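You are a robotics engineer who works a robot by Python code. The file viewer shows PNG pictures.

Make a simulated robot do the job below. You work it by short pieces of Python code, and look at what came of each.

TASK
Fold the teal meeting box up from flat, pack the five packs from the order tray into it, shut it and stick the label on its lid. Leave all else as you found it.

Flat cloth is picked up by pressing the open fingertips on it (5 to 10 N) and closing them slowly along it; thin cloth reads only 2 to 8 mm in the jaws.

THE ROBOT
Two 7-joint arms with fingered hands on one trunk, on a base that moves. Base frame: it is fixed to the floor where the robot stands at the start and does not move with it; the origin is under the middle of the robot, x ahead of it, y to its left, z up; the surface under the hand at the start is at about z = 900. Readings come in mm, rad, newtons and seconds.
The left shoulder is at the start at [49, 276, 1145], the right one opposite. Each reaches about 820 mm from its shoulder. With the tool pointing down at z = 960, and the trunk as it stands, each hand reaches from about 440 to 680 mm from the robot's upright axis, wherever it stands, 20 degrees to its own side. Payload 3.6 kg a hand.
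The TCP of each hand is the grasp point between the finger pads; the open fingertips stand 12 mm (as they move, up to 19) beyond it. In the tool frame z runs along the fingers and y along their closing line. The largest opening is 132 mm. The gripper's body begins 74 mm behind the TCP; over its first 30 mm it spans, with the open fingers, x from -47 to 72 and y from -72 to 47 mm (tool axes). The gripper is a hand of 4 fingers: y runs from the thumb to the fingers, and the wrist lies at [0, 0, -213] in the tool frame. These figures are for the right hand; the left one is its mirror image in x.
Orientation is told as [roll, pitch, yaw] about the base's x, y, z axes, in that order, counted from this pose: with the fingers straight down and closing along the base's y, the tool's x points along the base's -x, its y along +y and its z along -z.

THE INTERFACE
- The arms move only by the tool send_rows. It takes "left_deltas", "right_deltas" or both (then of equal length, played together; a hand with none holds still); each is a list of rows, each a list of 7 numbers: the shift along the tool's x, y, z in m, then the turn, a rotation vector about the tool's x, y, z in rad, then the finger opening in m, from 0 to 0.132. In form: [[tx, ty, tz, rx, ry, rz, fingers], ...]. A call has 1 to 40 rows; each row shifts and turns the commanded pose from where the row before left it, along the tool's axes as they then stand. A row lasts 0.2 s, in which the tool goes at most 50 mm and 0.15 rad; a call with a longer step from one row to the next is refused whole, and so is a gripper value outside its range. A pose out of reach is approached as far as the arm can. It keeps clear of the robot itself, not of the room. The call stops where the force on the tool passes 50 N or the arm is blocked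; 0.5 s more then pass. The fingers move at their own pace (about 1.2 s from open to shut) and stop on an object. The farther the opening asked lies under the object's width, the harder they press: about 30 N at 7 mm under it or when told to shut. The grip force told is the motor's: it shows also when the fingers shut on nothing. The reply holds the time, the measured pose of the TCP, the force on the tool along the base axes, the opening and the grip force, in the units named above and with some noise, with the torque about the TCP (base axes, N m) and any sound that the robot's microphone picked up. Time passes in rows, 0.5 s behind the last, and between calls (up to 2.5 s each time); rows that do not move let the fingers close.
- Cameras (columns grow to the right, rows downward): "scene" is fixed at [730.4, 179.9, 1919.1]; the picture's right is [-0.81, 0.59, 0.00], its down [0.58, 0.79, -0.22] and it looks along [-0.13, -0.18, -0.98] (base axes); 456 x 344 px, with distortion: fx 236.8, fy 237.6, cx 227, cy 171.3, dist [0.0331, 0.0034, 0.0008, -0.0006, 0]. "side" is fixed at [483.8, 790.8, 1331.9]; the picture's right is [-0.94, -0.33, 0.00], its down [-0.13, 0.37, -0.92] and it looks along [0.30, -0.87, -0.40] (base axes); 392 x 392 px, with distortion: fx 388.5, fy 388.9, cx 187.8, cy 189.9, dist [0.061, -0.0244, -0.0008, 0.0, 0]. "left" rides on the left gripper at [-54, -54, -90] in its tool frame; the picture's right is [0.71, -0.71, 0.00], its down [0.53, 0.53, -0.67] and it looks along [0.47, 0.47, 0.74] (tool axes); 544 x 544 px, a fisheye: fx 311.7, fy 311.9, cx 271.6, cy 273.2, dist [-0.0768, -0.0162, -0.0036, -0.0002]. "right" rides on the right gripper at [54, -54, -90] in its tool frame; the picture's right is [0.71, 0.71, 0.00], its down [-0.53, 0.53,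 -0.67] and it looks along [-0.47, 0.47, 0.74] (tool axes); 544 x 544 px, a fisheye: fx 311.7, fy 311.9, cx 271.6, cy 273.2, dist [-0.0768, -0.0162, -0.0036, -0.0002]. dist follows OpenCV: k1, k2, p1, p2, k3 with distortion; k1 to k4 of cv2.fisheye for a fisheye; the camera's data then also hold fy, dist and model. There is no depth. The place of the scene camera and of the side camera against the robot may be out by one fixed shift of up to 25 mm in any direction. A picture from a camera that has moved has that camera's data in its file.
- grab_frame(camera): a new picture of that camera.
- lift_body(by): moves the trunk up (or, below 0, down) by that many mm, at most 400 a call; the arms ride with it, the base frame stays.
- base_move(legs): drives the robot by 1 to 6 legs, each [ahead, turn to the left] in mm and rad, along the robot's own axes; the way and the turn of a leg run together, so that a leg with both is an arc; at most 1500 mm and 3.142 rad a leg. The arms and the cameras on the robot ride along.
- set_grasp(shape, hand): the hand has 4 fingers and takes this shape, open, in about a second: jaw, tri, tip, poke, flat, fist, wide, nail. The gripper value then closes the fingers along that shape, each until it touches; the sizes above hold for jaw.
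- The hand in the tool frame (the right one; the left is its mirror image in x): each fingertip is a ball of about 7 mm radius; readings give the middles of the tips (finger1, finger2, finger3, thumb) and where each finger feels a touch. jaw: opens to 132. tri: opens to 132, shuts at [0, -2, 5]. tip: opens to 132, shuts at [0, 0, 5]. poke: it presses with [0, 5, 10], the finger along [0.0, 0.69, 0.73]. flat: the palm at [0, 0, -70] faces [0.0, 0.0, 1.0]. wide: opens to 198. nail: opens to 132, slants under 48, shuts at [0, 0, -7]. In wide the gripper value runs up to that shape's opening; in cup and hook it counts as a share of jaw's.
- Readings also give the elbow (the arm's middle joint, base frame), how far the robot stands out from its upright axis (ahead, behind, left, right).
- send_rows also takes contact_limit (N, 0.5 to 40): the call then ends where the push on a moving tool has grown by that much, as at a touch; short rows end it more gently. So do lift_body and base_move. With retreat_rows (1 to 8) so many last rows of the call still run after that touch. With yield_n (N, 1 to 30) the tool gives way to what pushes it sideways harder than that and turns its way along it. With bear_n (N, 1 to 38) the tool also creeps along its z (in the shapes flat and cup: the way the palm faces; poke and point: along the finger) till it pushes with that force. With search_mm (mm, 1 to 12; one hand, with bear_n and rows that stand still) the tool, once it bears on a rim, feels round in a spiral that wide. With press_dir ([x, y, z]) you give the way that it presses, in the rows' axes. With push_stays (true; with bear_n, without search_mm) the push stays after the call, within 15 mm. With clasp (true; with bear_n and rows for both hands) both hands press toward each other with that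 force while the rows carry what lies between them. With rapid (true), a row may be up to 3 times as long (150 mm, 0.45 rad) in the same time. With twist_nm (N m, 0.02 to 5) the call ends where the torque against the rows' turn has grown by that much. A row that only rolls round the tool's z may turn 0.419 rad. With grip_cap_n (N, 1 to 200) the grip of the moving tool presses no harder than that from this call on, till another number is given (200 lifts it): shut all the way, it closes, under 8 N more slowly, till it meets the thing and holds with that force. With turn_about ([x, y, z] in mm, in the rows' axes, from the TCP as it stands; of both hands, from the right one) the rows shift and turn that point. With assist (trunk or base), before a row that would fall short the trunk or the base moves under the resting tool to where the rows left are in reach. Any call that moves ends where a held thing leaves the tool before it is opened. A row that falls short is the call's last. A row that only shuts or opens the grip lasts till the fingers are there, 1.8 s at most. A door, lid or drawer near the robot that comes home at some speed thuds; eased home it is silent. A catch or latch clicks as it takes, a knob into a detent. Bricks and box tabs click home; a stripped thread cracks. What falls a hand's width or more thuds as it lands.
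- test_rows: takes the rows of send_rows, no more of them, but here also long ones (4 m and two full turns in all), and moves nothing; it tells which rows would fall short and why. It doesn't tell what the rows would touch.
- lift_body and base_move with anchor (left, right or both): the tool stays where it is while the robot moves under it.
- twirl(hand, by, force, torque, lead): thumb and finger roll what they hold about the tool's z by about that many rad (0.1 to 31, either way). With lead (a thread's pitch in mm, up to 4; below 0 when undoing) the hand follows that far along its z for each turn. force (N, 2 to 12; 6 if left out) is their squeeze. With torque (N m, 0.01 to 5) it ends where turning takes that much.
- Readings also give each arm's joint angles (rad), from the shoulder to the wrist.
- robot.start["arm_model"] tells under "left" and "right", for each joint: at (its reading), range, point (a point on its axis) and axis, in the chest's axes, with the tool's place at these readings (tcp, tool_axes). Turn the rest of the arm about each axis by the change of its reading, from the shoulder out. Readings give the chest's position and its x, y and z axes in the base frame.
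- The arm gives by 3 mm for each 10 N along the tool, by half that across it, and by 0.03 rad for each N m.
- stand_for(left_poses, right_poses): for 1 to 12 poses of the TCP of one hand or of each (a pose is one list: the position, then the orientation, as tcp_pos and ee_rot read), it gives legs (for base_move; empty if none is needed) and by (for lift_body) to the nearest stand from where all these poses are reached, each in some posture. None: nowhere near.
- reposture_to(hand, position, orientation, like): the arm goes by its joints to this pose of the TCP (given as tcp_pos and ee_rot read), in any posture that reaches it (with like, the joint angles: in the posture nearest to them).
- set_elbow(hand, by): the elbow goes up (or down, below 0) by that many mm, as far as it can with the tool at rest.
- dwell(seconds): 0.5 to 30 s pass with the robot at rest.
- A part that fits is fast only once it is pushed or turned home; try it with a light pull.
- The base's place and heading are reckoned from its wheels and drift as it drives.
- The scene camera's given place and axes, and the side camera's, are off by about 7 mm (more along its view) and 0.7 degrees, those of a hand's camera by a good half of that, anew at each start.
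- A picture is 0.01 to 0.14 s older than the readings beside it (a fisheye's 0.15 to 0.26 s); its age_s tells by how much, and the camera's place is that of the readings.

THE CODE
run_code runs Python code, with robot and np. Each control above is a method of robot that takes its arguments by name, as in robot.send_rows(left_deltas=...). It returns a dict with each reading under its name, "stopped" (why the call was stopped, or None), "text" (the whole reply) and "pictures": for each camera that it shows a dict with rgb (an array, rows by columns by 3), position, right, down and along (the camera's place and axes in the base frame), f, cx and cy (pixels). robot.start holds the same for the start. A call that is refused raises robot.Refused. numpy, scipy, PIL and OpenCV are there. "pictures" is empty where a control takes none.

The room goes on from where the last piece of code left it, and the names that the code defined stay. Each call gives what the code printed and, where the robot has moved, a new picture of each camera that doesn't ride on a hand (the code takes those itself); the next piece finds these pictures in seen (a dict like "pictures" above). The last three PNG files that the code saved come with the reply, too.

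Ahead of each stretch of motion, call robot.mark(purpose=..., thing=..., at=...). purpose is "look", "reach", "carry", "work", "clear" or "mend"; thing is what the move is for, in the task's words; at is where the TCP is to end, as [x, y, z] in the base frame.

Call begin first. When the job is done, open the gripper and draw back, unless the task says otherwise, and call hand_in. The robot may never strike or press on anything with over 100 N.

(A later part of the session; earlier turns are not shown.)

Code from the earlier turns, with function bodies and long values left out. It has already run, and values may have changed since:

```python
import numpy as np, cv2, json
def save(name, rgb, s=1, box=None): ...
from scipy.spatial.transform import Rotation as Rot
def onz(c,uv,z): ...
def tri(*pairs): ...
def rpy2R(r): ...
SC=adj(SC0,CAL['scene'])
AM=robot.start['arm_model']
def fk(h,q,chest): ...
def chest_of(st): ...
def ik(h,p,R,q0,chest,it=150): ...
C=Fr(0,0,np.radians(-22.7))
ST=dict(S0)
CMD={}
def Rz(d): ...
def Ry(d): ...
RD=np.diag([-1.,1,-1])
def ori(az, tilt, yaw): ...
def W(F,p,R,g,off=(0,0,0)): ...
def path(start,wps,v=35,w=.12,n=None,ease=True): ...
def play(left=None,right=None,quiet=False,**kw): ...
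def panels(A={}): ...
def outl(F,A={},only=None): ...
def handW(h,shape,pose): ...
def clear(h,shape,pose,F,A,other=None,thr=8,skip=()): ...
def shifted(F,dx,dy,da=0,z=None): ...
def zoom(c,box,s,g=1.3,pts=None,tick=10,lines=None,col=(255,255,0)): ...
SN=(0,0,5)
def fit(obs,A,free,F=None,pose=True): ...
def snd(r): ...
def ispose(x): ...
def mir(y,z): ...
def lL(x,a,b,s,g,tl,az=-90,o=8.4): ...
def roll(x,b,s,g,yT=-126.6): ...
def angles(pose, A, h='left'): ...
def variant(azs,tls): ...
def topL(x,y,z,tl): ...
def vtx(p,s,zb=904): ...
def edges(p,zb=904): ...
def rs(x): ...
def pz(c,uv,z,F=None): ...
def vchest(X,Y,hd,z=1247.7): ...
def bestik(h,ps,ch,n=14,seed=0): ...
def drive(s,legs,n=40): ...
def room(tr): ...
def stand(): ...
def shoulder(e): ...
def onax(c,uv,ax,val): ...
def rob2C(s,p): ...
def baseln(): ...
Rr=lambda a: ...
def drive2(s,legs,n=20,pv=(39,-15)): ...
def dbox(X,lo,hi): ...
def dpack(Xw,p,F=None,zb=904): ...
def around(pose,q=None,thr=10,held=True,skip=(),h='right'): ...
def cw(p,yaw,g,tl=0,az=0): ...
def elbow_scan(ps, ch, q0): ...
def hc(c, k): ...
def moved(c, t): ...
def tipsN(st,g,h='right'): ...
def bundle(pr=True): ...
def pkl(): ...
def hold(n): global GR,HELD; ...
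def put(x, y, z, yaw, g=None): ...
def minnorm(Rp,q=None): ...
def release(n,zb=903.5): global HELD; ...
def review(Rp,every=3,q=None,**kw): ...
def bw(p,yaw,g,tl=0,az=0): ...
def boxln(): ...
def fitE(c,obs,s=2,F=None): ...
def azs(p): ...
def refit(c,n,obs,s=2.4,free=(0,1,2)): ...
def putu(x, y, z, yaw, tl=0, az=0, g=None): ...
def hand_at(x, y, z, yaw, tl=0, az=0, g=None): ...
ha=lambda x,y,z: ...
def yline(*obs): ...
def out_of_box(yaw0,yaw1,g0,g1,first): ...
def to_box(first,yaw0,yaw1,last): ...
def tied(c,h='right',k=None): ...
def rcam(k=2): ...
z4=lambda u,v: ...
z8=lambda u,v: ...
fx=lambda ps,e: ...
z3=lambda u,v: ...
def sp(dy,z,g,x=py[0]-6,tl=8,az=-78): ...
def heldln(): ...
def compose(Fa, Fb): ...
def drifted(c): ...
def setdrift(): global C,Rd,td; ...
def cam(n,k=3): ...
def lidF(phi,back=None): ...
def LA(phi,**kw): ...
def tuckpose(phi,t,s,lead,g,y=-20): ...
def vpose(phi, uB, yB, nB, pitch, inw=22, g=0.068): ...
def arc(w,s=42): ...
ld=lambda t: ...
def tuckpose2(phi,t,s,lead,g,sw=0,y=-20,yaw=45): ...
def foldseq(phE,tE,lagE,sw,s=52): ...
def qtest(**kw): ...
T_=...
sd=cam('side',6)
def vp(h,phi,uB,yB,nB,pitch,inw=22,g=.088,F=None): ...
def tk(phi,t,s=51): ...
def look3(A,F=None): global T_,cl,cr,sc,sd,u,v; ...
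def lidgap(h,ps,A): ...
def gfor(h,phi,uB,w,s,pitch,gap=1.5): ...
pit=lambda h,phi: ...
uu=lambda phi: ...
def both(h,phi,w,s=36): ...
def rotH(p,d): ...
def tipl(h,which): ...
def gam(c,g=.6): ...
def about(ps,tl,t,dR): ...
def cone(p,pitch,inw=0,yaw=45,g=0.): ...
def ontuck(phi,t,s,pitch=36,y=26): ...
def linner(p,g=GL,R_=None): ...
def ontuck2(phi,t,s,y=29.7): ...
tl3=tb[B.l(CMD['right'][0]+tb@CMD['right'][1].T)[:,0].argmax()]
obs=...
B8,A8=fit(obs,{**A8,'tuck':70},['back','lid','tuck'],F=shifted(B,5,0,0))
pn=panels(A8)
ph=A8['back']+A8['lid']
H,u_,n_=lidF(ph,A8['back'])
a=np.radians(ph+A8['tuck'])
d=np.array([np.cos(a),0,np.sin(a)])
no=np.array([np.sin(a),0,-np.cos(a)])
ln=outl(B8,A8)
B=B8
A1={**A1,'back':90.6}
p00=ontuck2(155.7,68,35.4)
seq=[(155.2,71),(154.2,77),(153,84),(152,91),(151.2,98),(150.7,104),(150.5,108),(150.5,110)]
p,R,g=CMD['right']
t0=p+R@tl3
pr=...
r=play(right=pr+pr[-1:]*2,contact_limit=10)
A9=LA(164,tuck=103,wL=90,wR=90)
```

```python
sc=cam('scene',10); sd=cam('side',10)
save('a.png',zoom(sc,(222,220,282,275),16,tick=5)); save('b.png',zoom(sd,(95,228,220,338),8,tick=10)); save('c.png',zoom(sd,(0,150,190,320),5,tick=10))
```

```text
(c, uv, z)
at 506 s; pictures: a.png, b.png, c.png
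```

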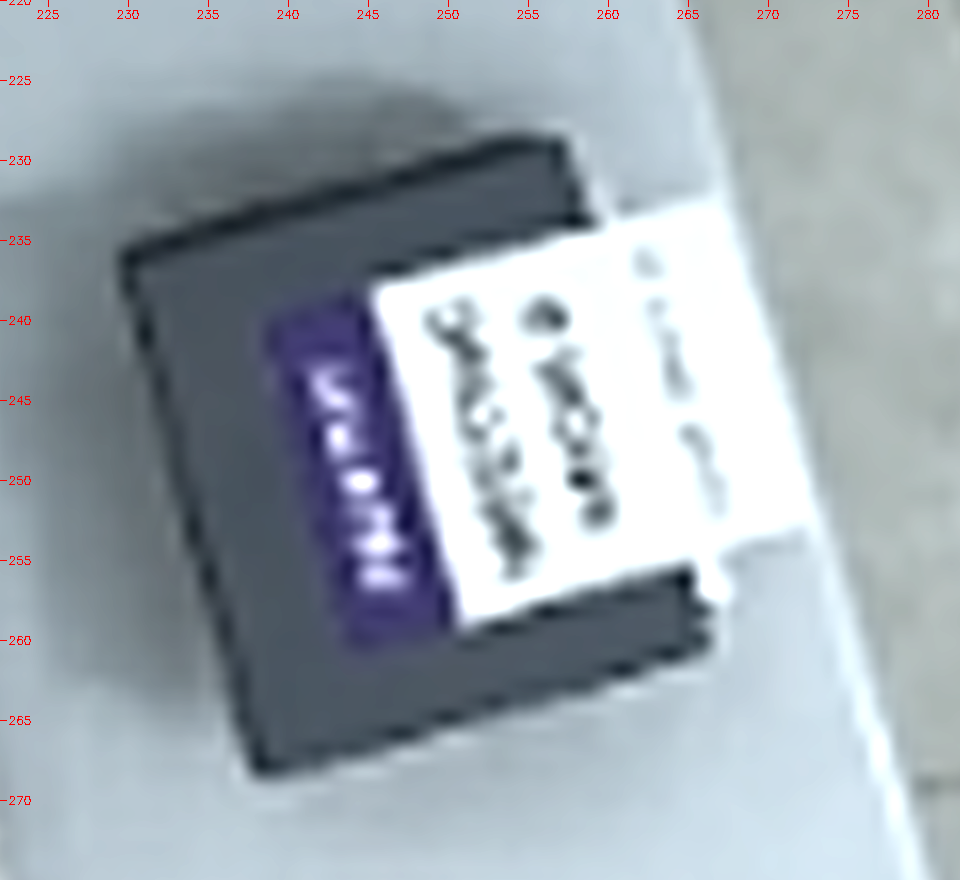

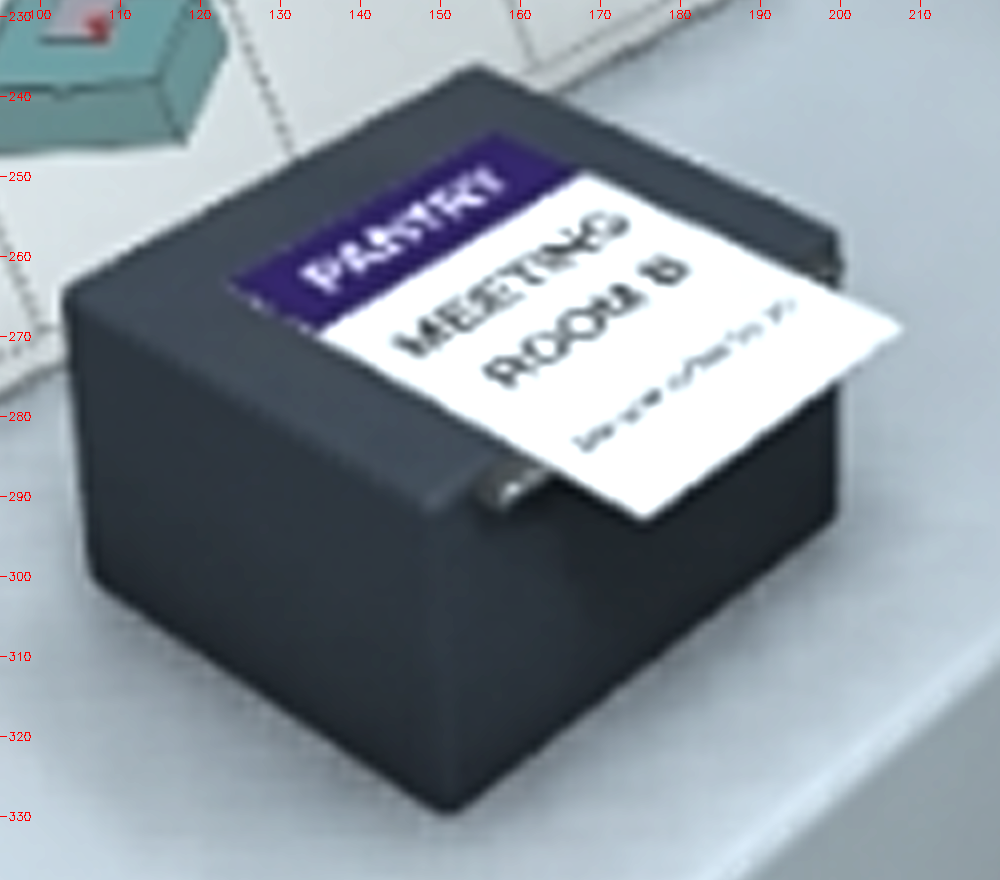

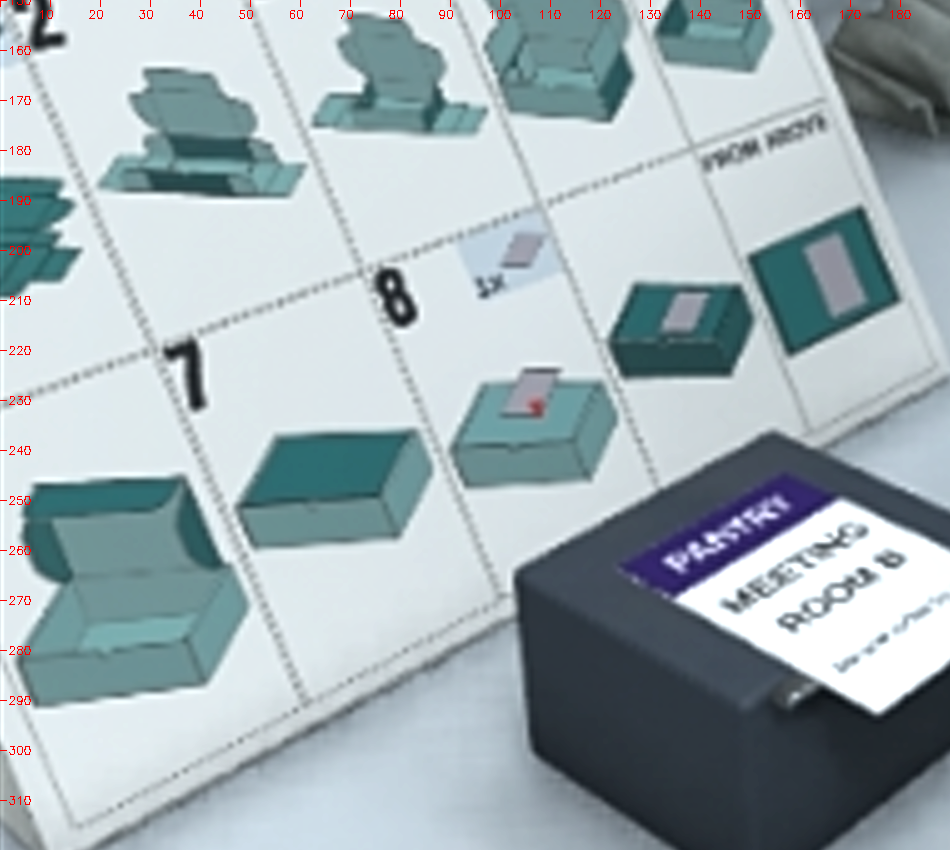

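```python
S_=lambda x,y:(sc,(222+x/16,220+y/16)); D_=lambda x,y:(sd,(95+x/8,228+y/8))
LP={}
for nm,a,b in(('FR',(718,195),(905,327)),('FL',(812,527),(645,520)),('mR',(368,288),(588,170)),('mL',(462,627),(312,335)),('BR',(262,315),(497,130)),('BL',(348,655),(228,285)),('dBR',(122,262),(478,65)),('dBL',(258,778),(62,293)),('dFR',(560,140),(838,232)),('dFL',(712,652),(430,505))):
    x,e=tri(S_(*a),D_(*b)); LP[nm]=C.l(x); print(nm,C.l(x).round(1),e)
for p in((450,815),(838,515),(90,578)): print(C.l(onz(*D_(*p),900)).round(1))
print(np.linalg.norm(LP['FR']-LP['FL']),np.linalg.norm(LP['mR']-LP['mL']),np.linalg.norm(LP['FR']-LP['BR']),np.linalg.norm(LP['FL']-LP['BL']))
print(C.l(np.array(ST['left_tcp_pos'])),ST['left_joint angles'])
```

```text
FR [469.7 520.6 973.8] [0.3, 0.3]
FL [468.6 596.8 973. ] [0.9, 0.9]
mR [555.9 521.4 974.9] [0.1, 0.1]
mL [554.3 599.2 974.8] [0.4, 0.4]
BR [582.2 521.9 974.7] [0.6, 0.6]
BL [581.2 598.6 974.3] [0.0, 0.0]
dBR [610.7 502.  971.5] [0.3, 0.3]
dBL [607.9 619.7 971.5] [0.1, 0.1]
dFR [503.1 500.3 971.5] [0.5, 0.5]
dFL [499.6 618.4 973.2] [0.5, 0.5]
[[501.6 617.  900. ]]
[[503.5 500.7 900. ]]
[[609.4 619.6 900. ]]
76.1349980067226 77.81061329007117 112.49910516003078 112.62916123007312
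[658.192  89.517 962.7  ] [1.333, 0.585, -1.178, 1.354, -1.716, 1.569, 0.904]
at 506 s; pictures: none, as the robot has not moved
```

```python
LZ=973.5
def labR(psi,dn=0,yaw=45): return Rz(psi)@ori(0,90-dn,yaw)     # hand attitude in the label's frame
def pick(psi,dn=0,yaw=45,g=0.,back=0,up=0,y=559.5,x=482): 
    R_=labR(psi,dn,yaw); return W(C,np.array([x,y,LZ+up])-back*R_[:,2],R_,g,SN)
def place(psi,dn=0,yaw=45,inc=14,up=0):
    return W(B,(-42,0,76+99*np.sin(np.radians(inc))+up),Ry(inc)@labR(psi,dn,yaw),0.,SN)
rg=np.array(AM['left']['range']); ch=chest_of(ST); rng=np.random.default_rng(0)
def sols(ps,n=14):
    o=[]
    for i in range(n):
        q0=np.array([rng.uniform(0,1.5),rng.uniform(.2,1.2),rng.uniform(-1.5,.5),1.6,rng.uniform(-2.5,2.5),rng.uniform(-1.5,1.5),rng.uniform(-2.5,2.5)])
        q,e,er,pts=ik('left',ps[0],ps[1],q0,ch,it=90); m=np.minimum(q-rg[:,0],rg[:,1]-q).min()
        if e<2 and er<.02 and not any(abs(q-x[0]).max()<.6 for x in o): o.append((q,m,C.l(pts[3]),C.l(pts[5])))
    return sorted(o,key=lambda x:-x[1])
for psi in(0,-20):
    for nm,ps in(('pick',pick(psi,10)),('place',place(psi,10))):
        print(psi,nm)
        for q,m,e,w in sols(ps)[:3]: print('   ',q.round(2),round(m,2),'elb',e.round(),'wr',w.round())
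print({k:v for k,v in ST.items() if 'out' in k or 'chest' in k})
```

```text
0 pick
    [-0.46  0.41  0.75  1.97 -1.57  0.71 -1.69] 0.55 elb [ 36. 394. 958.] wr [ 267.  559. 1011.]
    [ 0.14  1.9  -1.38  1.99 -1.39 -1.11 -0.9 ] 0.53 elb [ 181.  561. 1288.] wr [ 267.  559. 1011.]
    [-0.64  0.65  0.56  1.96  1.85 -0.38  1.36] 0.51 elb [   0.  449. 1020.] wr [ 267.  560. 1011.]
0 place
    [ 2.42 -0.24 -2.12  1.87 -1.88  1.31  2.09] 0.16 elb [ 352.   15. 1361.] wr [ 341.  -87. 1091.]
    [ 1.8   0.02 -1.81  1.89 -2.35  1.91  1.73] 0.09 elb [ 465.  117. 1254.] wr [ 341.  -87. 1091.]
    [ 0.26 -0.31 -0.98  1.87  2.09  1.65  0.07] 0.09 elb [238. 133. 933.] wr [ 341.  -87. 1091.]
-20 pick
    [-0.42  0.62  0.74  1.67  2.02 -1.01  1.08] 0.73 elb [ 56. 451. 988.] wr [ 280.  633. 1011.]
    [-0.52  0.74  0.63  1.67 -0.93  0.87 -2.16] 0.63 elb [  39.  474. 1020.] wr [ 280.  633. 1011.]
    [-0.58  1.81 -0.56  1.67 -1.96 -1.06 -0.47] 0.57 elb [ 161.  565. 1266.] wr [ 280.  633. 1011.]
-20 place
    [ 0.29 -0.06 -0.98  2.13  2.47  1.49  0.01] 0.34 elb [260. 207. 917.] wr [ 341.  -13. 1087.]
    [ 1.63  0.24 -1.81  2.14  0.32 -1.82 -1.61] 0.19 elb [ 491.  194. 1223.] wr [ 341.  -13. 1087.]
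    [ 0.85  0.22 -1.29  2.14 -0.31 -1.83 -2.53] 0.18 elb [ 412.  257. 1010.] wr [ 341.  -13. 1087.]
{'stands out': [605.0, 255.0, 423.0, 343.0], 'chest position': [114.9, -80.7, 1210.5], 'chest axes': [[0.909, -0.4165, -0.0132], [0.4166, 0.9091, -0.0001], [0.012, -0.0054, 0.9999]], "left joints allow a turn about the tool's z of": [3.84, -2.094], "right joints allow a turn about the tool's z of": [1.396, -1.571], 'right hand out of reach, approached as far as the arm can': 'row 1'}
at 506 s; pictures: none, as the robot has not moved
```

```python
print(type(ch),ch)
def chb(back,turn=0):
    p,R=ch; hd=C.R@Rz(-1.4)@np.array([1.,0,0]); return (np.array(p)-back*hd,R)
def trk(h,poses,q0,chest,every=3,it=24):
    q=np.array(q0,float); rg=np.array(AM[h]['range']); wm=9
    for i,ps in enumerate(poses):
        q,e,er,pts=ik(h,ps[0],ps[1],q,chest,it=it); m=np.minimum(q-rg[:,0],rg[:,1]-q); wm=min(wm,m.min())
        if every and(i%every==0 or i==len(poses)-1 or e>2): print('  ',i,C.l(ps[0]).round(),q.round(2),'m%.2f j%d'%(m.min(),m.argmin()+1),'e%.0f'%e,'sw%.0f'%np.linalg.norm(pts[5]-pts[1]),'elb',C.l(pts[3]).round())
    return q,wm
for back in(150,):
  for psi in(0,-20):
    cb=chb(back); sh=C.R@Rz(-1.4)@np.array([-back,0,0.])
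    st=(B.w((90,130,140))+sh,CMD['left'][1],.07)
    ap=path(st,[W(C,(440,330,1060),ori(0,40,62),.05,SN),pick(psi,10,g=.04,back=45,up=5),pick(psi,10)],v=30)
    print('back',back,'psi',psi); q,m=trk('left',ap,ST['left_joint angles'],cb)
    cr_=path(ap[-1],[pick(psi,10,up=45,back=15),place(psi,10,up=45),place(psi,10)],v=35)
    q,m=trk('left',cr_,q,cb)
```

```text
<class 'tuple'> (array([ 114.9,  -80.7, 1210.5]), array([[ 0.909,  0.417,  0.012],
       [-0.416,  0.909, -0.005],
       [-0.013, -0.   ,  1.   ]]))
back 150 psi 0
   0 [ 490.  116. 1046.] [ 1.45  0.74 -1.15  1.55 -1.61  1.64  0.96] m0.37 j6 e0 sw470 elb [ 328.  360. 1233.]
   3 [ 465.  197. 1059.] [ 1.44  1.11 -1.24  1.99 -1.74  1.44  0.94] m0.52 j4 e0 sw376 elb [ 271.  454. 1267.]
   6 [ 446.  280. 1064.] [ 1.33  1.47 -1.25  2.28 -1.99  1.22  0.84] m0.23 j4 e0 sw303 elb [ 183.  525. 1281.]
   9 [ 430.  365. 1061.] [ 1.08  1.82 -1.24  2.41 -2.34  0.86  0.78] m0.10 j4 e0 sw270 elb [  81.  556. 1301.]
   11 [ 421.  420. 1049.] [ 0.86  1.97 -1.29  2.39 -2.84  0.6   1.06] m0.02 j5 e5 sw274 elb [  38.  555. 1319.]
   12 [ 417.  447. 1041.] [ 0.89  2.01 -1.45  2.39 -2.84  0.58  1.31] m0.02 j5 e50 sw276 elb [  28.  554. 1322.]
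   13 [ 414.  474. 1031.] [ 0.92  2.02 -1.61  2.42 -2.84  0.66  1.51] m0.02 j5 e99 sw268 elb [  21.  554. 1322.]
   14 [ 412.  501. 1021.] [ 0.87  2.03 -1.69  2.47 -2.84  0.79  1.63] m0.02 j5 e153 sw254 elb [  17.  554. 1322.]
   15 [ 414.  527. 1009.] [ 0.73  2.03 -1.66  2.49 -2.84  0.95  1.7 ] m0.02 j4 e204 sw247 elb [  19.  554. 1321.]
   16 [422. 550. 995.] [ 0.52  2.   -1.52  2.49 -2.84  1.07  1.72] m0.02 j4 e240 sw247 elb [  26.  556. 1316.]
   17 [444. 562. 983.] [ 0.32  1.92 -1.29  2.39 -2.84  1.04  1.74] m0.02 j5 e237 sw275 elb [  39.  562. 1295.]
   18 [468. 561. 976.] [ 0.11  1.81 -0.98  2.25 -2.84  0.93  1.7 ] m0.02 j5 e214 sw313 elb [  43.  568. 1264.]
   19 [477. 560. 974.] [-0.23  1.66 -0.52  2.13 -2.84  0.78  1.55] m0.02 j5 e184 sw342 elb [  24.  573. 1225.]
   0 [472. 560. 991.] [-0.29  1.13  0.09  1.72 -2.84  0.05  0.05] m0.02 j5 e0 sw436 elb [ -21.  544. 1082.]
   3 [ 449.  494. 1033.] [-0.35  0.98  0.26  2.07 -2.68  0.4  -0.2 ] m0.18 j5 e0 sw357 elb [ -46.  523. 1050.]
   6 [ 457.  391. 1039.] [-0.13  0.57  0.19  2.31 -2.84  0.87 -0.41] m0.02 j5 e1 sw296 elb [  2. 436. 952.]
   7 [ 461.  356. 1041.] [-0.03  0.28  0.22  2.36 -2.84  1.03 -0.66] m0.02 j5 e11 sw283 elb [ 29. 355. 913.]
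   8 [ 466.  322. 1042.] [ 0.06 -0.04  0.26  2.39 -2.84  1.14 -0.93] m0.02 j5 e29 sw275 elb [ 55. 257. 901.]
   9 [ 471.  288. 1043.] [ 0.13 -0.34  0.3   2.41 -2.84  1.17 -1.18] m0.02 j5 e51 sw269 elb [ 70. 164. 919.]
   10 [ 476.  254. 1044.] [ 0.12 -0.38  0.2   2.42 -2.84  1.15 -1.18] m0.02 j2 e68 sw267 elb [ 65. 147. 924.]
   11 [ 482.  220. 1045.] [ 0.08 -0.38  0.05  2.43 -2.84  1.16 -1.09] m0.02 j2 e95 sw265 elb [ 56. 144. 924.]
   12 [ 488.  186. 1046.] [ 0.06 -0.38 -0.09  2.44 -2.84  1.2  -0.99] m0.02 j2 e125 sw263 elb [ 51. 140. 925.]
   13 [ 493.  152. 1046.] [ 0.07 -0.38 -0.22  2.45 -2.84  1.27 -0.87] m0.02 j2 e161 sw260 elb [ 52. 137. 926.]
   14 [ 500.  118. 1047.] [ 0.13 -0.3  -0.35  2.46 -2.84  1.38 -0.69] m0.02 j5 e194 sw257 elb [ 69. 152. 923.]
   15 [ 506.   84. 1047.] [ 0.59  0.28 -0.73  2.32 -2.84  1.74  0.1 ] m0.02 j5 e164 sw289 elb [203. 295. 960.]
   16 [ 512.   50. 1048.] [ 1.45  0.53 -1.54  1.97 -2.84  1.78  1.15] m0.02 j5 e4 sw381 elb [ 341.  300. 1200.]
   18 [ 525.  -18. 1049.] [ 1.58  0.32 -1.58  1.71 -2.7   1.72  1.2 ] m0.16 j5 e0 sw438 elb [ 344.  225. 1222.]
   21 [ 533.  -53. 1004.] [ 1.64  0.15 -1.74  1.49 -2.6   1.6   1.32] m0.26 j5 e0 sw481 elb [ 335.  172. 1220.]
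back 150 psi -20
   0 [ 489.  116. 1046.] [ 1.45  0.74 -1.16  1.55 -1.61  1.65  0.96] m0.36 j6 e0 sw470 elb [ 328.  359. 1233.]
   3 [ 464.  199. 1060.] [ 1.46  1.11 -1.26  2.   -1.75  1.47  0.97] m0.52 j4 e0 sw374 elb [ 273.  451. 1270.]
   6 [ 445.  286. 1064.] [ 1.34  1.48 -1.28  2.3  -2.01  1.23  0.86] m0.22 j4 e0 sw300 elb [ 181.  525. 1284.]
   9 [ 429.  372. 1060.] [ 1.07  1.87 -1.27  2.4  -2.37  0.74  0.74] m0.12 j4 e0 sw274 elb [  68.  556. 1307.]
   11 [ 421.  429. 1048.] [ 1.22  2.02 -1.71  2.32 -2.84  0.36  1.05] m0.02 j5 e12 sw294 elb [  21.  555. 1319.]
   12 [ 417.  458. 1041.] [ 2.16  2.2  -2.55  2.19 -2.84  0.2   0.6 ] m0.02 j3 e45 sw327 elb [ -22.  559. 1265.]
   13 [ 415.  486. 1032.] [ 2.23  2.31 -2.55  2.08 -2.84  0.01  0.4 ] m0.02 j3 e85 sw355 elb [ -43.  556. 1242.]
   14 [ 415.  513. 1021.] [ 2.2   2.29 -2.55  1.95 -2.42 -0.24 -0.08] m0.02 j3 e117 sw386 elb [ -41.  556. 1246.]
   15 [ 417.  540. 1010.] [ 1.58  1.87 -2.55  1.76 -1.84 -0.79 -0.45] m0.02 j3 e0 sw428 elb [  58.  559. 1300.]
   18 [469. 566. 977.] [ 1.15  1.59 -2.23  1.4  -1.79 -1.02 -0.36] m0.34 j3 e0 sw497 elb [ 129.  553. 1251.]
   19 [477. 561. 974.] [ 1.1   1.58 -2.14  1.39 -1.8  -0.99 -0.36] m0.42 j3 e0 sw498 elb [ 130.  553. 1245.]
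   0 [473. 564. 991.] [ 1.09  1.65 -2.08  1.43 -1.86 -0.94 -0.33] m0.49 j3 e0 sw491 elb [ 114.  557. 1255.]
   3 [ 453.  499. 1033.] [ 1.06  1.85 -1.87  1.84 -1.77 -0.69 -0.55] m0.68 j4 e0 sw411 elb [  63.  561. 1290.]
   6 [ 462.  395. 1039.] [ 1.02  1.81 -1.7   2.16 -1.13 -0.57 -1.22] m0.36 j4 e0 sw336 elb [  77.  561. 1284.]
   9 [ 475.  292. 1043.] [ 1.1   1.59 -1.63  2.33 -0.49 -0.77 -1.81] m0.18 j4 e0 sw291 elb [ 138.  549. 1256.]
   12 [ 491.  189. 1046.] [ 1.21  1.25 -1.57  2.35 -0.15 -1.09 -2.04] m0.17 j4 e0 sw287 elb [ 228.  500. 1221.]
   15 [ 508.   87. 1047.] [ 1.31  0.88 -1.53  2.2   0.05 -1.33 -2.1 ] m0.31 j4 e0 sw324 elb [ 303.  411. 1199.]
   18 [ 526.  -16. 1049.] [ 1.42  0.55 -1.5   1.92  0.2  -1.41 -2.1 ] m0.59 j4 e0 sw391 elb [ 340.  307. 1196.]
   21 [ 533.  -51. 1004.] [ 1.41  0.39 -1.58  1.74  0.17 -1.38 -2.03] m0.63 j6 e0 sw432 elb [ 341.  263. 1176.]
at 506 s; pictures: none, as the robot has not moved
```

```python
def R2rpy(R):
    return Rot.from_matrix(R@RD.T).as_euler('xyz')
print(np.abs(rpy2R(R2rpy(CMD['left'][1]))-CMD['left'][1]).max())
pose6=lambda ps:[float(x) for x in np.r_[ps[0],R2rpy(ps[1])]]
for psi in(-20,-30,-40):
    r=robot.stand_for(left_poses=[pose6(pick(psi,0,back=45)),pose6(pick(psi,0)),pose6(place(psi,0,inc=13)),pose6(place(psi,0,inc=13,up=40))]); print(psi,r['text'][:300])
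for psi in(-30,):
  for back in(0,80):
    cb=chb(back); print('psi',psi,'back',back)
    q,e,er,pts=ik('left',*pick(psi,0,back=45)[:2],[1.1,1.58,-2.14,1.39,-1.8,-.99,-.36],cb,it=60); print(q.round(2),e)
    cr_=path(pick(psi,0,back=45),[pick(psi,0),pick(psi,0,up=40,back=5),W(C,(530,270,1025),labR(psi),0.,SN),place(psi,0,inc=13,up=35),place(psi,0,inc=13)],v=35)
    q,m=trk('left',cr_,q,cb)
```

```text
2.220446049250313e-16
-20 legs: [[0.0, -1.571], [-75.0, 0.0], [0.0, 1.571]]
by: 0.0
-30 legs: []
by: -200.0
-40 legs: []
by: -200.0
psi -30 back 0
[ 0.27  1.71 -1.63  1.36 -2.03 -1.56 -0.39] 2.5421149729252077e-13
   0 [453. 576. 974.] [ 0.27  1.71 -1.58  1.39 -2.04 -1.5  -0.39] m0.50 j6 e0 sw499 elb [ 196.  568. 1229.]
   3 [ 476.  532. 1019.] [ 0.27  1.87 -1.47  1.67 -2.03 -1.34 -0.45] m0.67 j6 e0 sw446 elb [ 187.  563. 1278.]
   6 [ 496.  432. 1022.] [ 0.27  1.88 -1.36  2.02 -1.91 -1.11 -0.73] m0.50 j4 e0 sw370 elb [ 188.  561. 1283.]
   9 [ 516.  333. 1023.] [ 0.3   1.76 -1.25  2.26 -1.65 -0.91 -1.11] m0.25 j4 e0 sw310 elb [ 203.  566. 1249.]
   12 [ 529.  232. 1026.] [ 0.35  1.5  -1.16  2.42 -1.22 -0.8  -1.68] m0.09 j4 e0 sw267 elb [ 234.  561. 1175.]
   15 [ 533.  130. 1030.] [ 0.51  1.11 -1.22  2.49 -0.76 -1.01 -2.27] m0.02 j4 e4 sw247 elb [ 300.  510. 1082.]
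   18 [ 534.   28. 1034.] [ 0.67  0.65 -1.28  2.42 -0.57 -1.37 -2.54] m0.10 j4 e0 sw268 elb [ 369.  397. 1015.]
   21 [ 532.  -51. 1013.] [ 0.74  0.33 -1.33  2.2  -0.55 -1.54 -2.54] m0.32 j4 e0 sw326 elb [390. 300. 992.]
   22 [ 532.  -51. 1001.] [ 0.73  0.34 -1.35  2.17 -0.57 -1.52 -2.51] m0.34 j4 e0 sw332 elb [388. 303. 991.]
psi -30 back 80
[ 0.45  1.62 -1.62  1.25 -2.05 -1.4  -0.27] 2.0495186137532014e-13
   0 [453. 576. 974.] [ 0.46  1.62 -1.58  1.26 -2.07 -1.35 -0.27] m0.66 j6 e0 sw519 elb [ 145.  567. 1208.]
   3 [ 476.  532. 1019.] [ 0.48  1.75 -1.47  1.54 -2.06 -1.16 -0.33] m0.80 j5 e0 sw472 elb [ 132.  567. 1250.]
   6 [ 496.  432. 1022.] [ 0.48  1.75 -1.35  1.86 -1.9  -0.92 -0.63] m0.65 j4 e0 sw405 elb [ 136.  566. 1250.]
   9 [ 516.  333. 1023.] [ 0.49  1.62 -1.23  2.07 -1.59 -0.73 -1.05] m0.44 j4 e0 sw356 elb [ 157.  565. 1217.]
   12 [ 529.  232. 1026.] [ 0.56  1.39 -1.17  2.21 -1.11 -0.67 -1.64] m0.31 j4 e0 sw323 elb [ 197.  548. 1161.]
   15 [ 533.  130. 1030.] [ 0.74  1.09 -1.26  2.28 -0.66 -0.91 -2.13] m0.24 j4 e0 sw305 elb [ 267.  497. 1111.]
   18 [ 534.   28. 1034.] [ 0.9   0.72 -1.31  2.21 -0.42 -1.23 -2.33] m0.31 j4 e0 sw323 elb [ 336.  402. 1075.]
   21 [ 532.  -51. 1013.] [ 0.98  0.43 -1.36  2.01 -0.36 -1.4  -2.32] m0.51 j4 e0 sw372 elb [ 362.  311. 1058.]
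   22 [ 532.  -51. 1001.] [ 0.97  0.43 -1.38  1.98 -0.38 -1.38 -2.29] m0.53 j4 e0 sw377 elb [ 360.  311. 1055.]
at 506 s; pictures: scene, side
```

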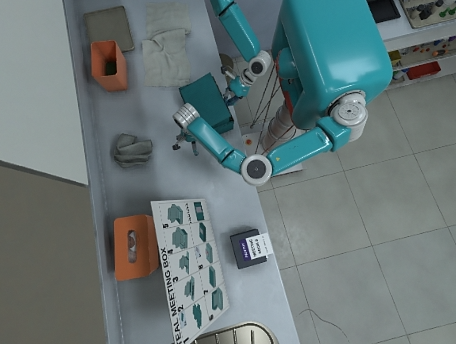

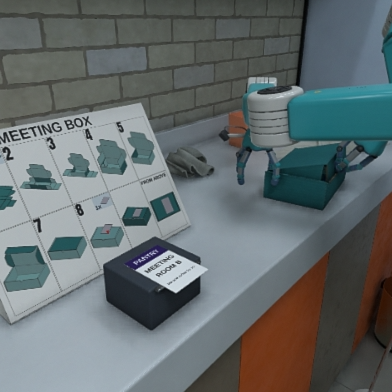

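```python
hd=C.R@Rz(-1.4)@np.array([1.,0,0])
shf=lambda ps,b:(ps[0]+b*hd,ps[1],ps[2])
for psi in(-20,-30):
    for b in(60,90,120,150):
        r=robot.stand_for(left_poses=[pose6(shf(p,b)) for p in(pick(psi,0,back=45),pick(psi,0),W(C,(560,250,1025),labR(psi),0.,SN),W(C,(545,110,1030),labR(psi),0.,SN),place(psi,0,inc=13),place(psi,0,inc=13,up=40))],right_poses=[pose6(shf(bw((42,0,90),90,0,30,55),b))]); print(psi,b,r['legs'],r['by'])
for uv in((372,36),(385,88),(456,62),(420,75),(456,30)): print(uv,C.l(onz(sc,uv,0)).round(),C.l(onz(sc,uv,700)).round())
print({k:v for k,v in ST.items() if 'base' in k})
save('a.png',zoom(sc,(256,0,456,200),5,tick=20))
```

```text
-20 60 [[0.0, 0.785], [106.1, 0.0], [0.0, -0.785]] 0.0
-20 90 [[0.0, 0.785], [106.1, 0.0], [0.0, -0.785]] 100.0
-20 120 [[0.0, 0.785], [106.1, 0.0], [0.0, -0.785]] 100.0
-20 150 [[0.0, 0.785], [106.1, 0.0], [0.0, -0.785]] -300.0
-30 60 [[75.0, 0.0]] 0.0
-30 90 [[0.0, 0.262]] -300.0
-30 120 [[0.0, 0.262]] -200.0
-30 150 [[0.0, 0.785], [106.1, 0.0], [0.0, -0.785]] -300.0
(372, 36) [[-1086.  -867.     0.]] [[-462. -381.  700.]]
(385, 88) [[-1011.  -346.     0.]] [[-415.  -51.  700.]]
(456, 62) [[-1681.  -426.     0.]] [[-839. -102.  700.]]
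(420, 75) [[-1343.  -387.     0.]] [[-625.  -78.  700.]]
(456, 30) [[-1811.  -726.     0.]] [[-921. -291.  700.]]
{}
at 506 s; pictures: scene, side, a.png
```

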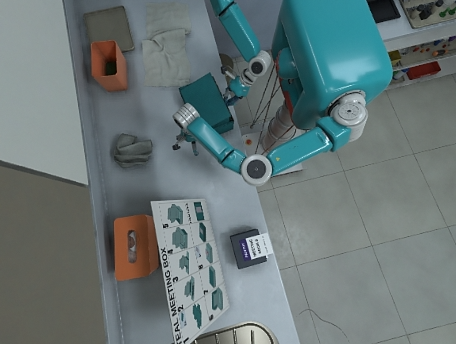

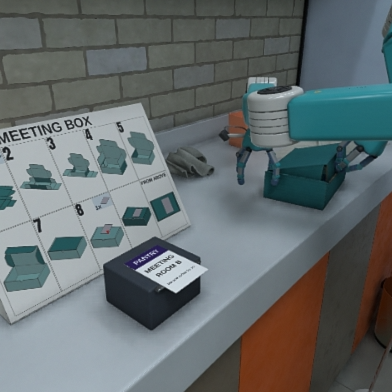

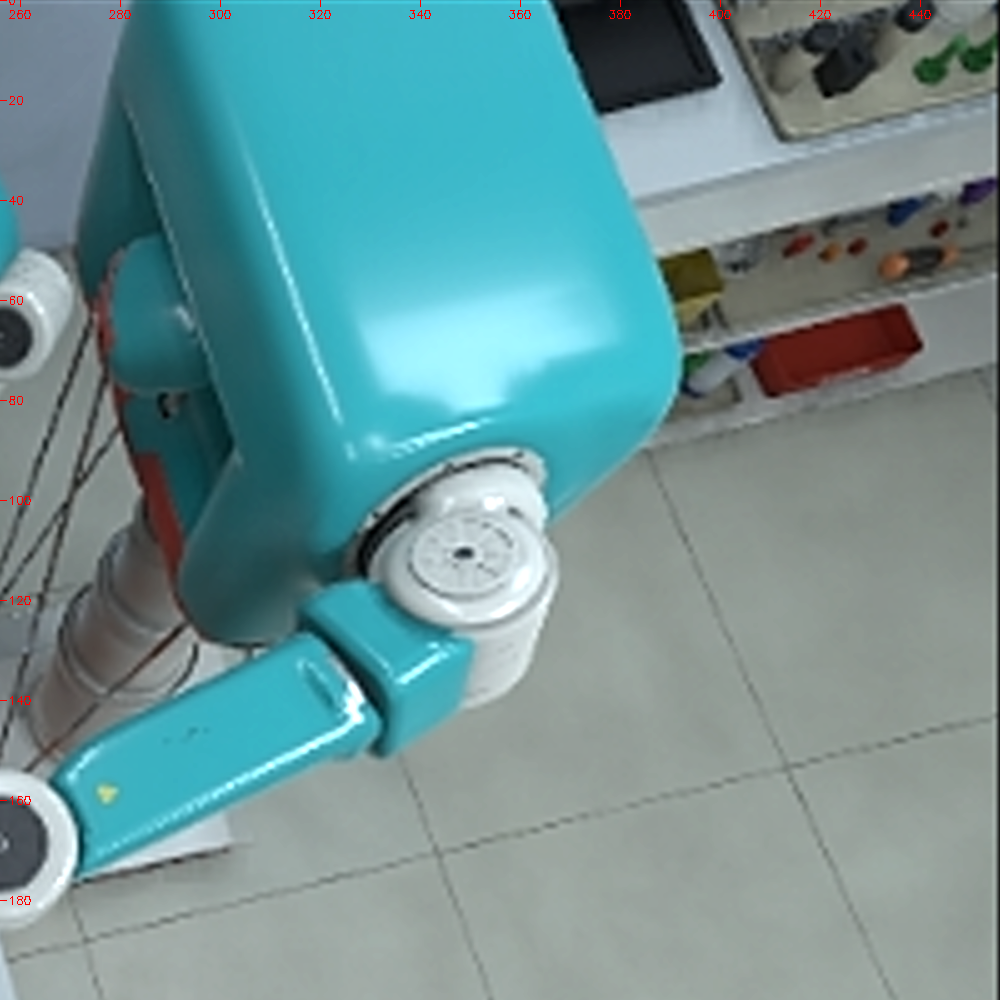

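```python
def ok(h,ps,b):
    r=robot.stand_for(**{h+'_poses':[pose6(shf(ps,b))]}); return 'ok' if r['legs']==[] and r['by']==0 else '%s/%s'%(np.round(r['legs'],1).tolist() if r['legs'] is not None else None,r['by'])
for psi in(-10,-25):
    for b in(0,80,130):
        print(psi,b,[ok('left',p,b) for p in(pick(psi,0),W(C,(560,250,1025),labR(psi),0.,SN),place(psi,0,inc=13))])
for b in(0,80,130): print(b,ok('right',bw((42,0,90),90,0,30,55),b),ok('right',bw((0,0,90),45,0,0,55),b))
save('a.png',zoom(SC,(200,0,456,220),4,tick=20))
```

```text
-10 0 ['ok', 'ok', 'ok']
-10 80 ['ok', 'ok', '[]/100.0']
-10 130 ['ok', 'ok', '[]/-200.0']
-25 0 ['ok', 'ok', 'ok']
-25 80 ['[]/-100.0', 'ok', '[]/100.0']
-25 130 ['[]/-100.0', 'ok', '[]/-100.0']
0 ok ok
80 [[75.0, 0.0]]/0.0 [[0.0, 0.3]]/0.0
130 [[0.0, 0.8], [106.1, 0.0], [0.0, -0.8]]/0.0 [[0.0, 1.1], [167.7, 0.0], [0.0, -1.1]]/0.0
at 506 s; pictures: scene, side, a.png
```

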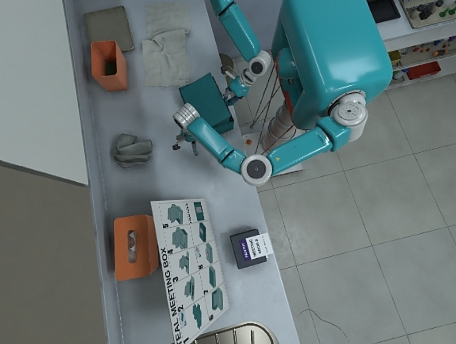

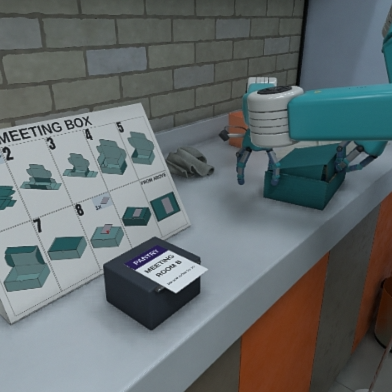

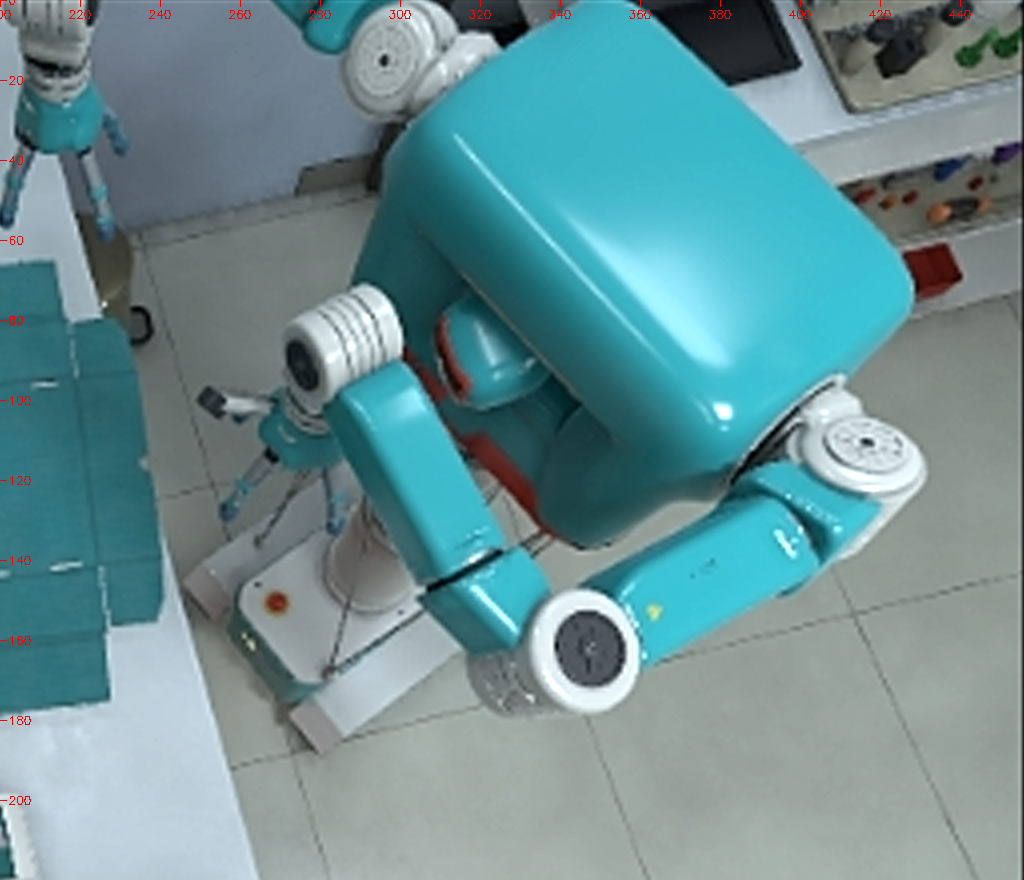

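```python
EE={h:np.array(ST[h+'_tcp_pos'])-CMD[h][0] for h in('left','right')}; eR=B.R@np.array([1.5,1.,-.5])
Rw=[fx(cone(p,pt,0,90),eR) for p,pt in(((-96,25,92),35),((-96,16,122),29),((-77,6,137),21),((-52,0,127),14))]
pr=path(CMD['right'],Rw,v=18)
Lw=[linner((95,68,72)),linner((92,85,122),.09),W(C,(590,220,1075),ori(0,8,78),.06,SN),W(C,(530,320,1085),ori(0,15,75),.04,SN)]
pl=path(CMD['left'],Lw,v=32); n=max(len(pl),len(pr)); pl=path(CMD['left'],Lw,n=n); pr=path(CMD['right'],Rw,n=n)
A=LA(164,tuck=100,wL=90,wR=90)
for a,b in zip(pl,pr): print(C.l(a[0]).round(),clear('left','jaw',(a[0]+EE['left'],)+a[1:],B,A,thr=8),clear('right','jaw',(b[0]+eR,)+b[1:],B,A,other=('left','jaw',a),thr=8))
t_=qtest(left=pl,right=pr); print(t_)
q,m=trk('left',pl,ST['left_joint angles'],ch,every=4)
for psi in(-20,):
    pp=pick(psi,0,back=50); q2,e,er,pts=ik('left',*pp[:2],[.6,1.6,-1.7,1.39,-1.9,-1.2,-.36],ch,it=40); print(q2.round(2),e)
    for x in np.linspace(0,1,9):
        p_,R_,pts,_=fk('left',q+(q2-q)*x,ch); print(round(x,2),C.l(p_).round(),(C.R.T@R_[:,2]).round(2),'elb',C.l(pts[3]).round())
```

```text
[665.  93. 975.] {} {'tuck': (2, 'tip3')}
[ 664.   97. 1001.] {} {}
[ 658.  107. 1031.] {} {}
[ 645.  129. 1050.] {} {}
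[ 629.  154. 1063.] {} {}
[ 613.  181. 1071.] {} {}
[ 596.  208. 1078.] {} {}
[ 580.  236. 1082.] {} {}
[ 563.  263. 1086.] {} {}
[ 546.  291. 1089.] {} {'lid': (7, 'tip1'), 'tuck': (7, 'tip1')}
[ 535.  310. 1090.] {} {'lid': (5, 'tip1'), 'tuck': (6, 'tip1')}
[ 529.  320. 1090.] {} {'lid': (4, 'tip1'), 'tuck': (7, 'tip1')}
every row is in reach
   0 [665.  93. 975.] [ 1.38  0.6  -1.21  1.32 -1.67  1.55  0.87] m0.45 j6 e0 sw510 elb [ 486.  321. 1196.]
   4 [ 629.  154. 1063.] [ 1.53  0.91 -1.28  1.66 -1.49  1.55  0.92] m0.46 j6 e0 sw448 elb [ 458.  395. 1271.]
   8 [ 563.  263. 1086.] [ 1.52  1.4  -1.3   2.11 -1.5   1.42  0.84] m0.40 j4 e0 sw346 elb [ 357.  500. 1305.]
   11 [ 529.  320. 1090.] [ 1.45  1.66 -1.27  2.27 -1.52  1.33  0.72] m0.24 j4 e0 sw307 elb [ 282.  536. 1313.]
[ 0.19  1.77 -1.59  1.57 -1.87 -1.49 -0.55] 2.5421149729252077e-13
0.0 [ 529.  320. 1090.] [ 0.26  0.   -0.97] elb [ 282.  536. 1313.]
0.12 [ 567.  317. 1048.] [ 0.35 -0.19 -0.92] elb [ 276.  543. 1297.]
0.25 [ 598.  333. 1013.] [ 0.48 -0.31 -0.82] elb [ 267.  548. 1283.]
0.38 [617. 368. 983.] [ 0.62 -0.36 -0.7 ] elb [ 256.  554. 1270.]
0.5 [617. 414. 959.] [ 0.75 -0.36 -0.56] elb [ 243.  558. 1260.]
0.62 [597. 465. 945.] [ 0.85 -0.33 -0.42] elb [ 229.  562. 1253.]
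0.75 [557. 512. 942.] [ 0.91 -0.3  -0.27] elb [ 214.  565. 1248.]
0.88 [500. 551. 951.] [ 0.94 -0.31 -0.13] elb [ 199.  567. 1246.]
1.0 [430. 578. 973.] [ 0.94 -0.34 -0.  ] elb [ 184.  568. 1247.]
at 506 s; pictures: scene, side
```

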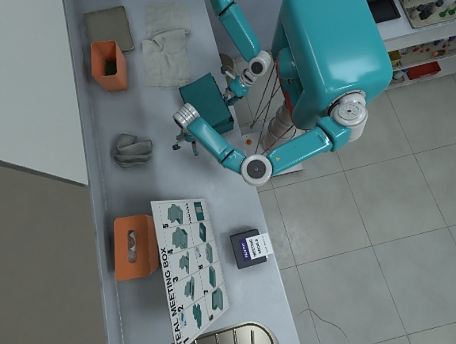

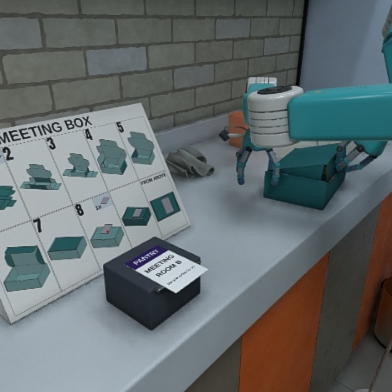

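```python
def dbox(Y,lo,hi):
    d=np.maximum(np.maximum(np.array(lo)-Y,Y-np.array(hi)),0); return np.linalg.norm(d,axis=1)
def envL(ps,h='left'):
    P,l=handW(h,'jaw',ps); Y=C.l(P[:,:3]); o={}
    o['disp']=(dbox(Y,(495,498,900),(612,622,975))-P[:,3]).min()
    o['label']=(dbox(Y,(469,520,973),(582,599,975))-P[:,3]).min()
    nb=np.array([-260,0,144.])/np.hypot(260,144); d=(Y-[679,328,900])@nb; o['board']=(np.hypot(np.maximum(d,0),np.maximum(328-Y[:,1],0))-P[:,3]).min()
    o['counter']=(dbox(Y,(454,-2000,0),(1100,2000,900))-P[:,3]).min()
    o['box']=(dbox(B.l(P[:,:3]),(-81,-121,0),(80,121,77))-P[:,3]).min()
    return {k:round(float(v)) for k,v in o.items()}
PSI=-20
for st in([W(C,(600,200,1070),ori(0,8,78),.04,SN)],[W(C,(590,220,1075),ori(0,8,78),.06,SN),W(C,(520,320,1110),ori(0,20,75),.04,SN)]):
    pl=path(CMD['left'],Lw[:2]+st,v=32); q,m=trk('left',pl,ST['left_joint angles'],ch,every=0)
    for up,bk,dn in((90,55,0),(60,70,-8),(120,50,0)):
        pp=pick(PSI,dn,back=bk,up=up,g=.04); q2,e,er,pts=ik('left',*pp[:2],[.4,1.8,-1.6,1.5,-1.9,-1.3,-.5],ch,it=40)
        E=[];Z=[]
        for x in np.linspace(0,1,21):
            p_,R_,pts,_=fk('left',q+(q2-q)*x,ch); E.append(envL((p_,R_,.04))); Z.append(C.l(p_))
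        print(C.l(st[-1][0]).round(),up,bk,dn,q2.round(2),round(e),{k:min(x[k] for x in E) for k in E[0]},'zmin',round(min(z[2] for z in Z)),'mid',Z[10].round())
```

```text
[ 599.  200. 1075.] 90 55 0 [ 0.2   2.04 -1.57  1.76 -1.88 -1.48 -0.46] 0 {'disp': -10, 'label': -10, 'board': 20, 'counter': 7, 'box': 106} zmin 939 mid [645. 387. 940.]
[ 599.  200. 1075.] 60 70 -8 [ 0.1   1.84 -1.54  1.61 -1.84 -1.66 -0.53] 0 {'disp': -29, 'label': -32, 'board': -2, 'counter': -8, 'box': 96} zmin 915 mid [660. 368. 918.]
[ 599.  200. 1075.] 120 50 0 [ 0.25  2.13 -1.58  1.81 -1.88 -1.45 -0.42] 0 {'disp': -10, 'label': -10, 'board': 27, 'counter': 24, 'box': 109} zmin 955 mid [644. 396. 955.]
[ 518.  320. 1115.] 90 55 0 [ 0.2   2.04 -1.57  1.76 -1.88 -1.48 -0.46] 0 {'disp': -2, 'label': -2, 'board': 107, 'counter': 73, 'box': 231} zmin 1011 mid [ 597.  423. 1017.]
[ 518.  320. 1115.] 60 70 -8 [ 0.1   1.84 -1.54  1.61 -1.84 -1.66 -0.53] 0 {'disp': -8, 'label': -10, 'board': 81, 'counter': 40, 'box': 219} zmin 985 mid [616. 412. 999.]
[ 518.  320. 1115.] 120 50 0 [ 0.25  2.13 -1.58  1.81 -1.88 -1.45 -0.42] 0 {'disp': 17, 'label': 19, 'board': 117, 'counter': 92, 'box': 234} zmin 1029 mid [ 593.  428. 1031.]
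at 506 s; pictures: none, as the robot has not moved
```

```python
for sp,tl in(((520,330,1125),25),((530,380,1110),35),((520,420,1095),42),((520,440,1100),48)):
    st=[W(C,(590,215,1075),ori(0,10,78),.06,SN),W(C,sp,ori(0,tl,72),.04,SN)]
    pl=path(CMD['left'],Lw[:2]+st,v=32); o=None
    q,m=trk('left',pl,ST['left_joint angles'],ch,every=0); print(sp,tl,q.round(2),round(m,2),qtest(left=pl)[:100])
    for up,bk,dn in((125,50,0),(90,50,10),(60,55,15)):
        pp=pick(PSI,dn,back=bk,up=up,g=.04); q2,e,er,pts=ik('left',*pp[:2],[.4,1.8,-1.6,1.5,-1.9,-1.3,-.5],ch,it=40)
        E=[];Z=[]
        for x in np.linspace(0,1,21):
            p_,R_,pts,_=fk('left',q+(q2-q)*x,ch); E.append(envL((p_,R_,.04))); Z.append(C.l(p_))
        print('    ',up,bk,dn,q2.round(2),round(e),{k:min(x[k] for x in E) for k in('disp','label','board')},'zmin',round(min(z[2] for z in Z)),'mid',Z[10].round(),'end',Z[-1].round())
```

```text
(520, 330, 1125) 25 [ 1.48  1.82 -1.2   2.39 -1.55  1.27  0.68] 0.12 every row is in reach
     125 50 0 [ 0.25  2.14 -1.58  1.82 -1.89 -1.45 -0.41] 0 {'disp': 32, 'label': 33, 'board': 129} zmin 1046 mid [ 590.  432. 1049.] end [ 430.  578. 1098.]
     90 50 10 [ 0.25  2.17 -1.56  1.83 -1.95 -1.28 -0.37] 0 {'disp': 24, 'label': 24, 'board': 133} zmin 1034 mid [ 582.  441. 1041.] end [ 431.  578. 1073.]
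     60 55 15 [ 0.23  2.16 -1.55  1.83 -1.98 -1.2  -0.37] 0 {'disp': 12, 'label': 12, 'board': 131} zmin 1019 mid [ 579.  443. 1031.] end [ 428.  579. 1049.]
(530, 380, 1110) 35 [ 1.32  2.02 -1.24  2.43 -1.74  0.96  0.6 ] 0.08 every row is in reach
     125 50 0 [ 0.25  2.14 -1.58  1.82 -1.89 -1.45 -0.41] 0 {'disp': 44, 'label': 44, 'board': 155} zmin 1057 mid [ 564.  460. 1058.] end [ 430.  578. 1098.]
     90 50 10 [ 0.25  2.17 -1.56  1.83 -1.95 -1.28 -0.37] 0 {'disp': 35, 'label': 35, 'board': 158} zmin 1044 mid [ 557.  468. 1049.] end [ 431.  578. 1073.]
     60 55 15 [ 0.23  2.16 -1.55  1.83 -1.98 -1.2  -0.37] 0 {'disp': 24, 'label': 22, 'board': 157} zmin 1030 mid [ 554.  471. 1039.] end [ 428.  579. 1049.]
(520, 420, 1095) 42 [ 1.19  2.19 -1.33  2.46 -1.93  0.66  0.59] 0.06 every row is in reach
     125 50 0 [ 0.25  2.14 -1.58  1.82 -1.89 -1.45 -0.41] 0 {'disp': 51, 'label': 50, 'board': 183} zmin 1062 mid [ 534.  479. 1062.] end [ 430.  578. 1098.]
     90 50 10 [ 0.25  2.17 -1.56  1.83 -1.95 -1.28 -0.37] 0 {'disp': 45, 'label': 42, 'board': 185} zmin 1051 mid [ 527.  486. 1053.] end [ 431.  578. 1073.]
     60 55 15 [ 0.23  2.16 -1.55  1.83 -1.98 -1.2  -0.37] 0 {'disp': 31, 'label': 30, 'board': 184} zmin 1036 mid [ 525.  489. 1043.] end [ 428.  579. 1049.]
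(520, 440, 1100) 48 [ 1.17  2.27 -1.41  2.45 -2.09  0.5   0.65] 0.05 every row is in reach
     125 50 0 [ 0.25  2.14 -1.58  1.82 -1.89 -1.45 -0.41] 0 {'disp': 57, 'label': 55, 'board': 198} zmin 1067 mid [ 519.  484. 1067.] end [ 430.  578. 1098.]
     90 50 10 [ 0.25  2.17 -1.56  1.83 -1.95 -1.28 -0.37] 0 {'disp': 49, 'label': 46, 'board': 199} zmin 1055 mid [ 513.  492. 1058.] end [ 431.  578. 1073.]
     60 55 15 [ 0.23  2.16 -1.55  1.83 -1.98 -1.2  -0.37] 0 {'disp': 36, 'label': 35, 'board': 198} zmin 1040 mid [ 511.  495. 1048.] end [ 428.  579. 1049.]
at 506 s; pictures: scene, side
```

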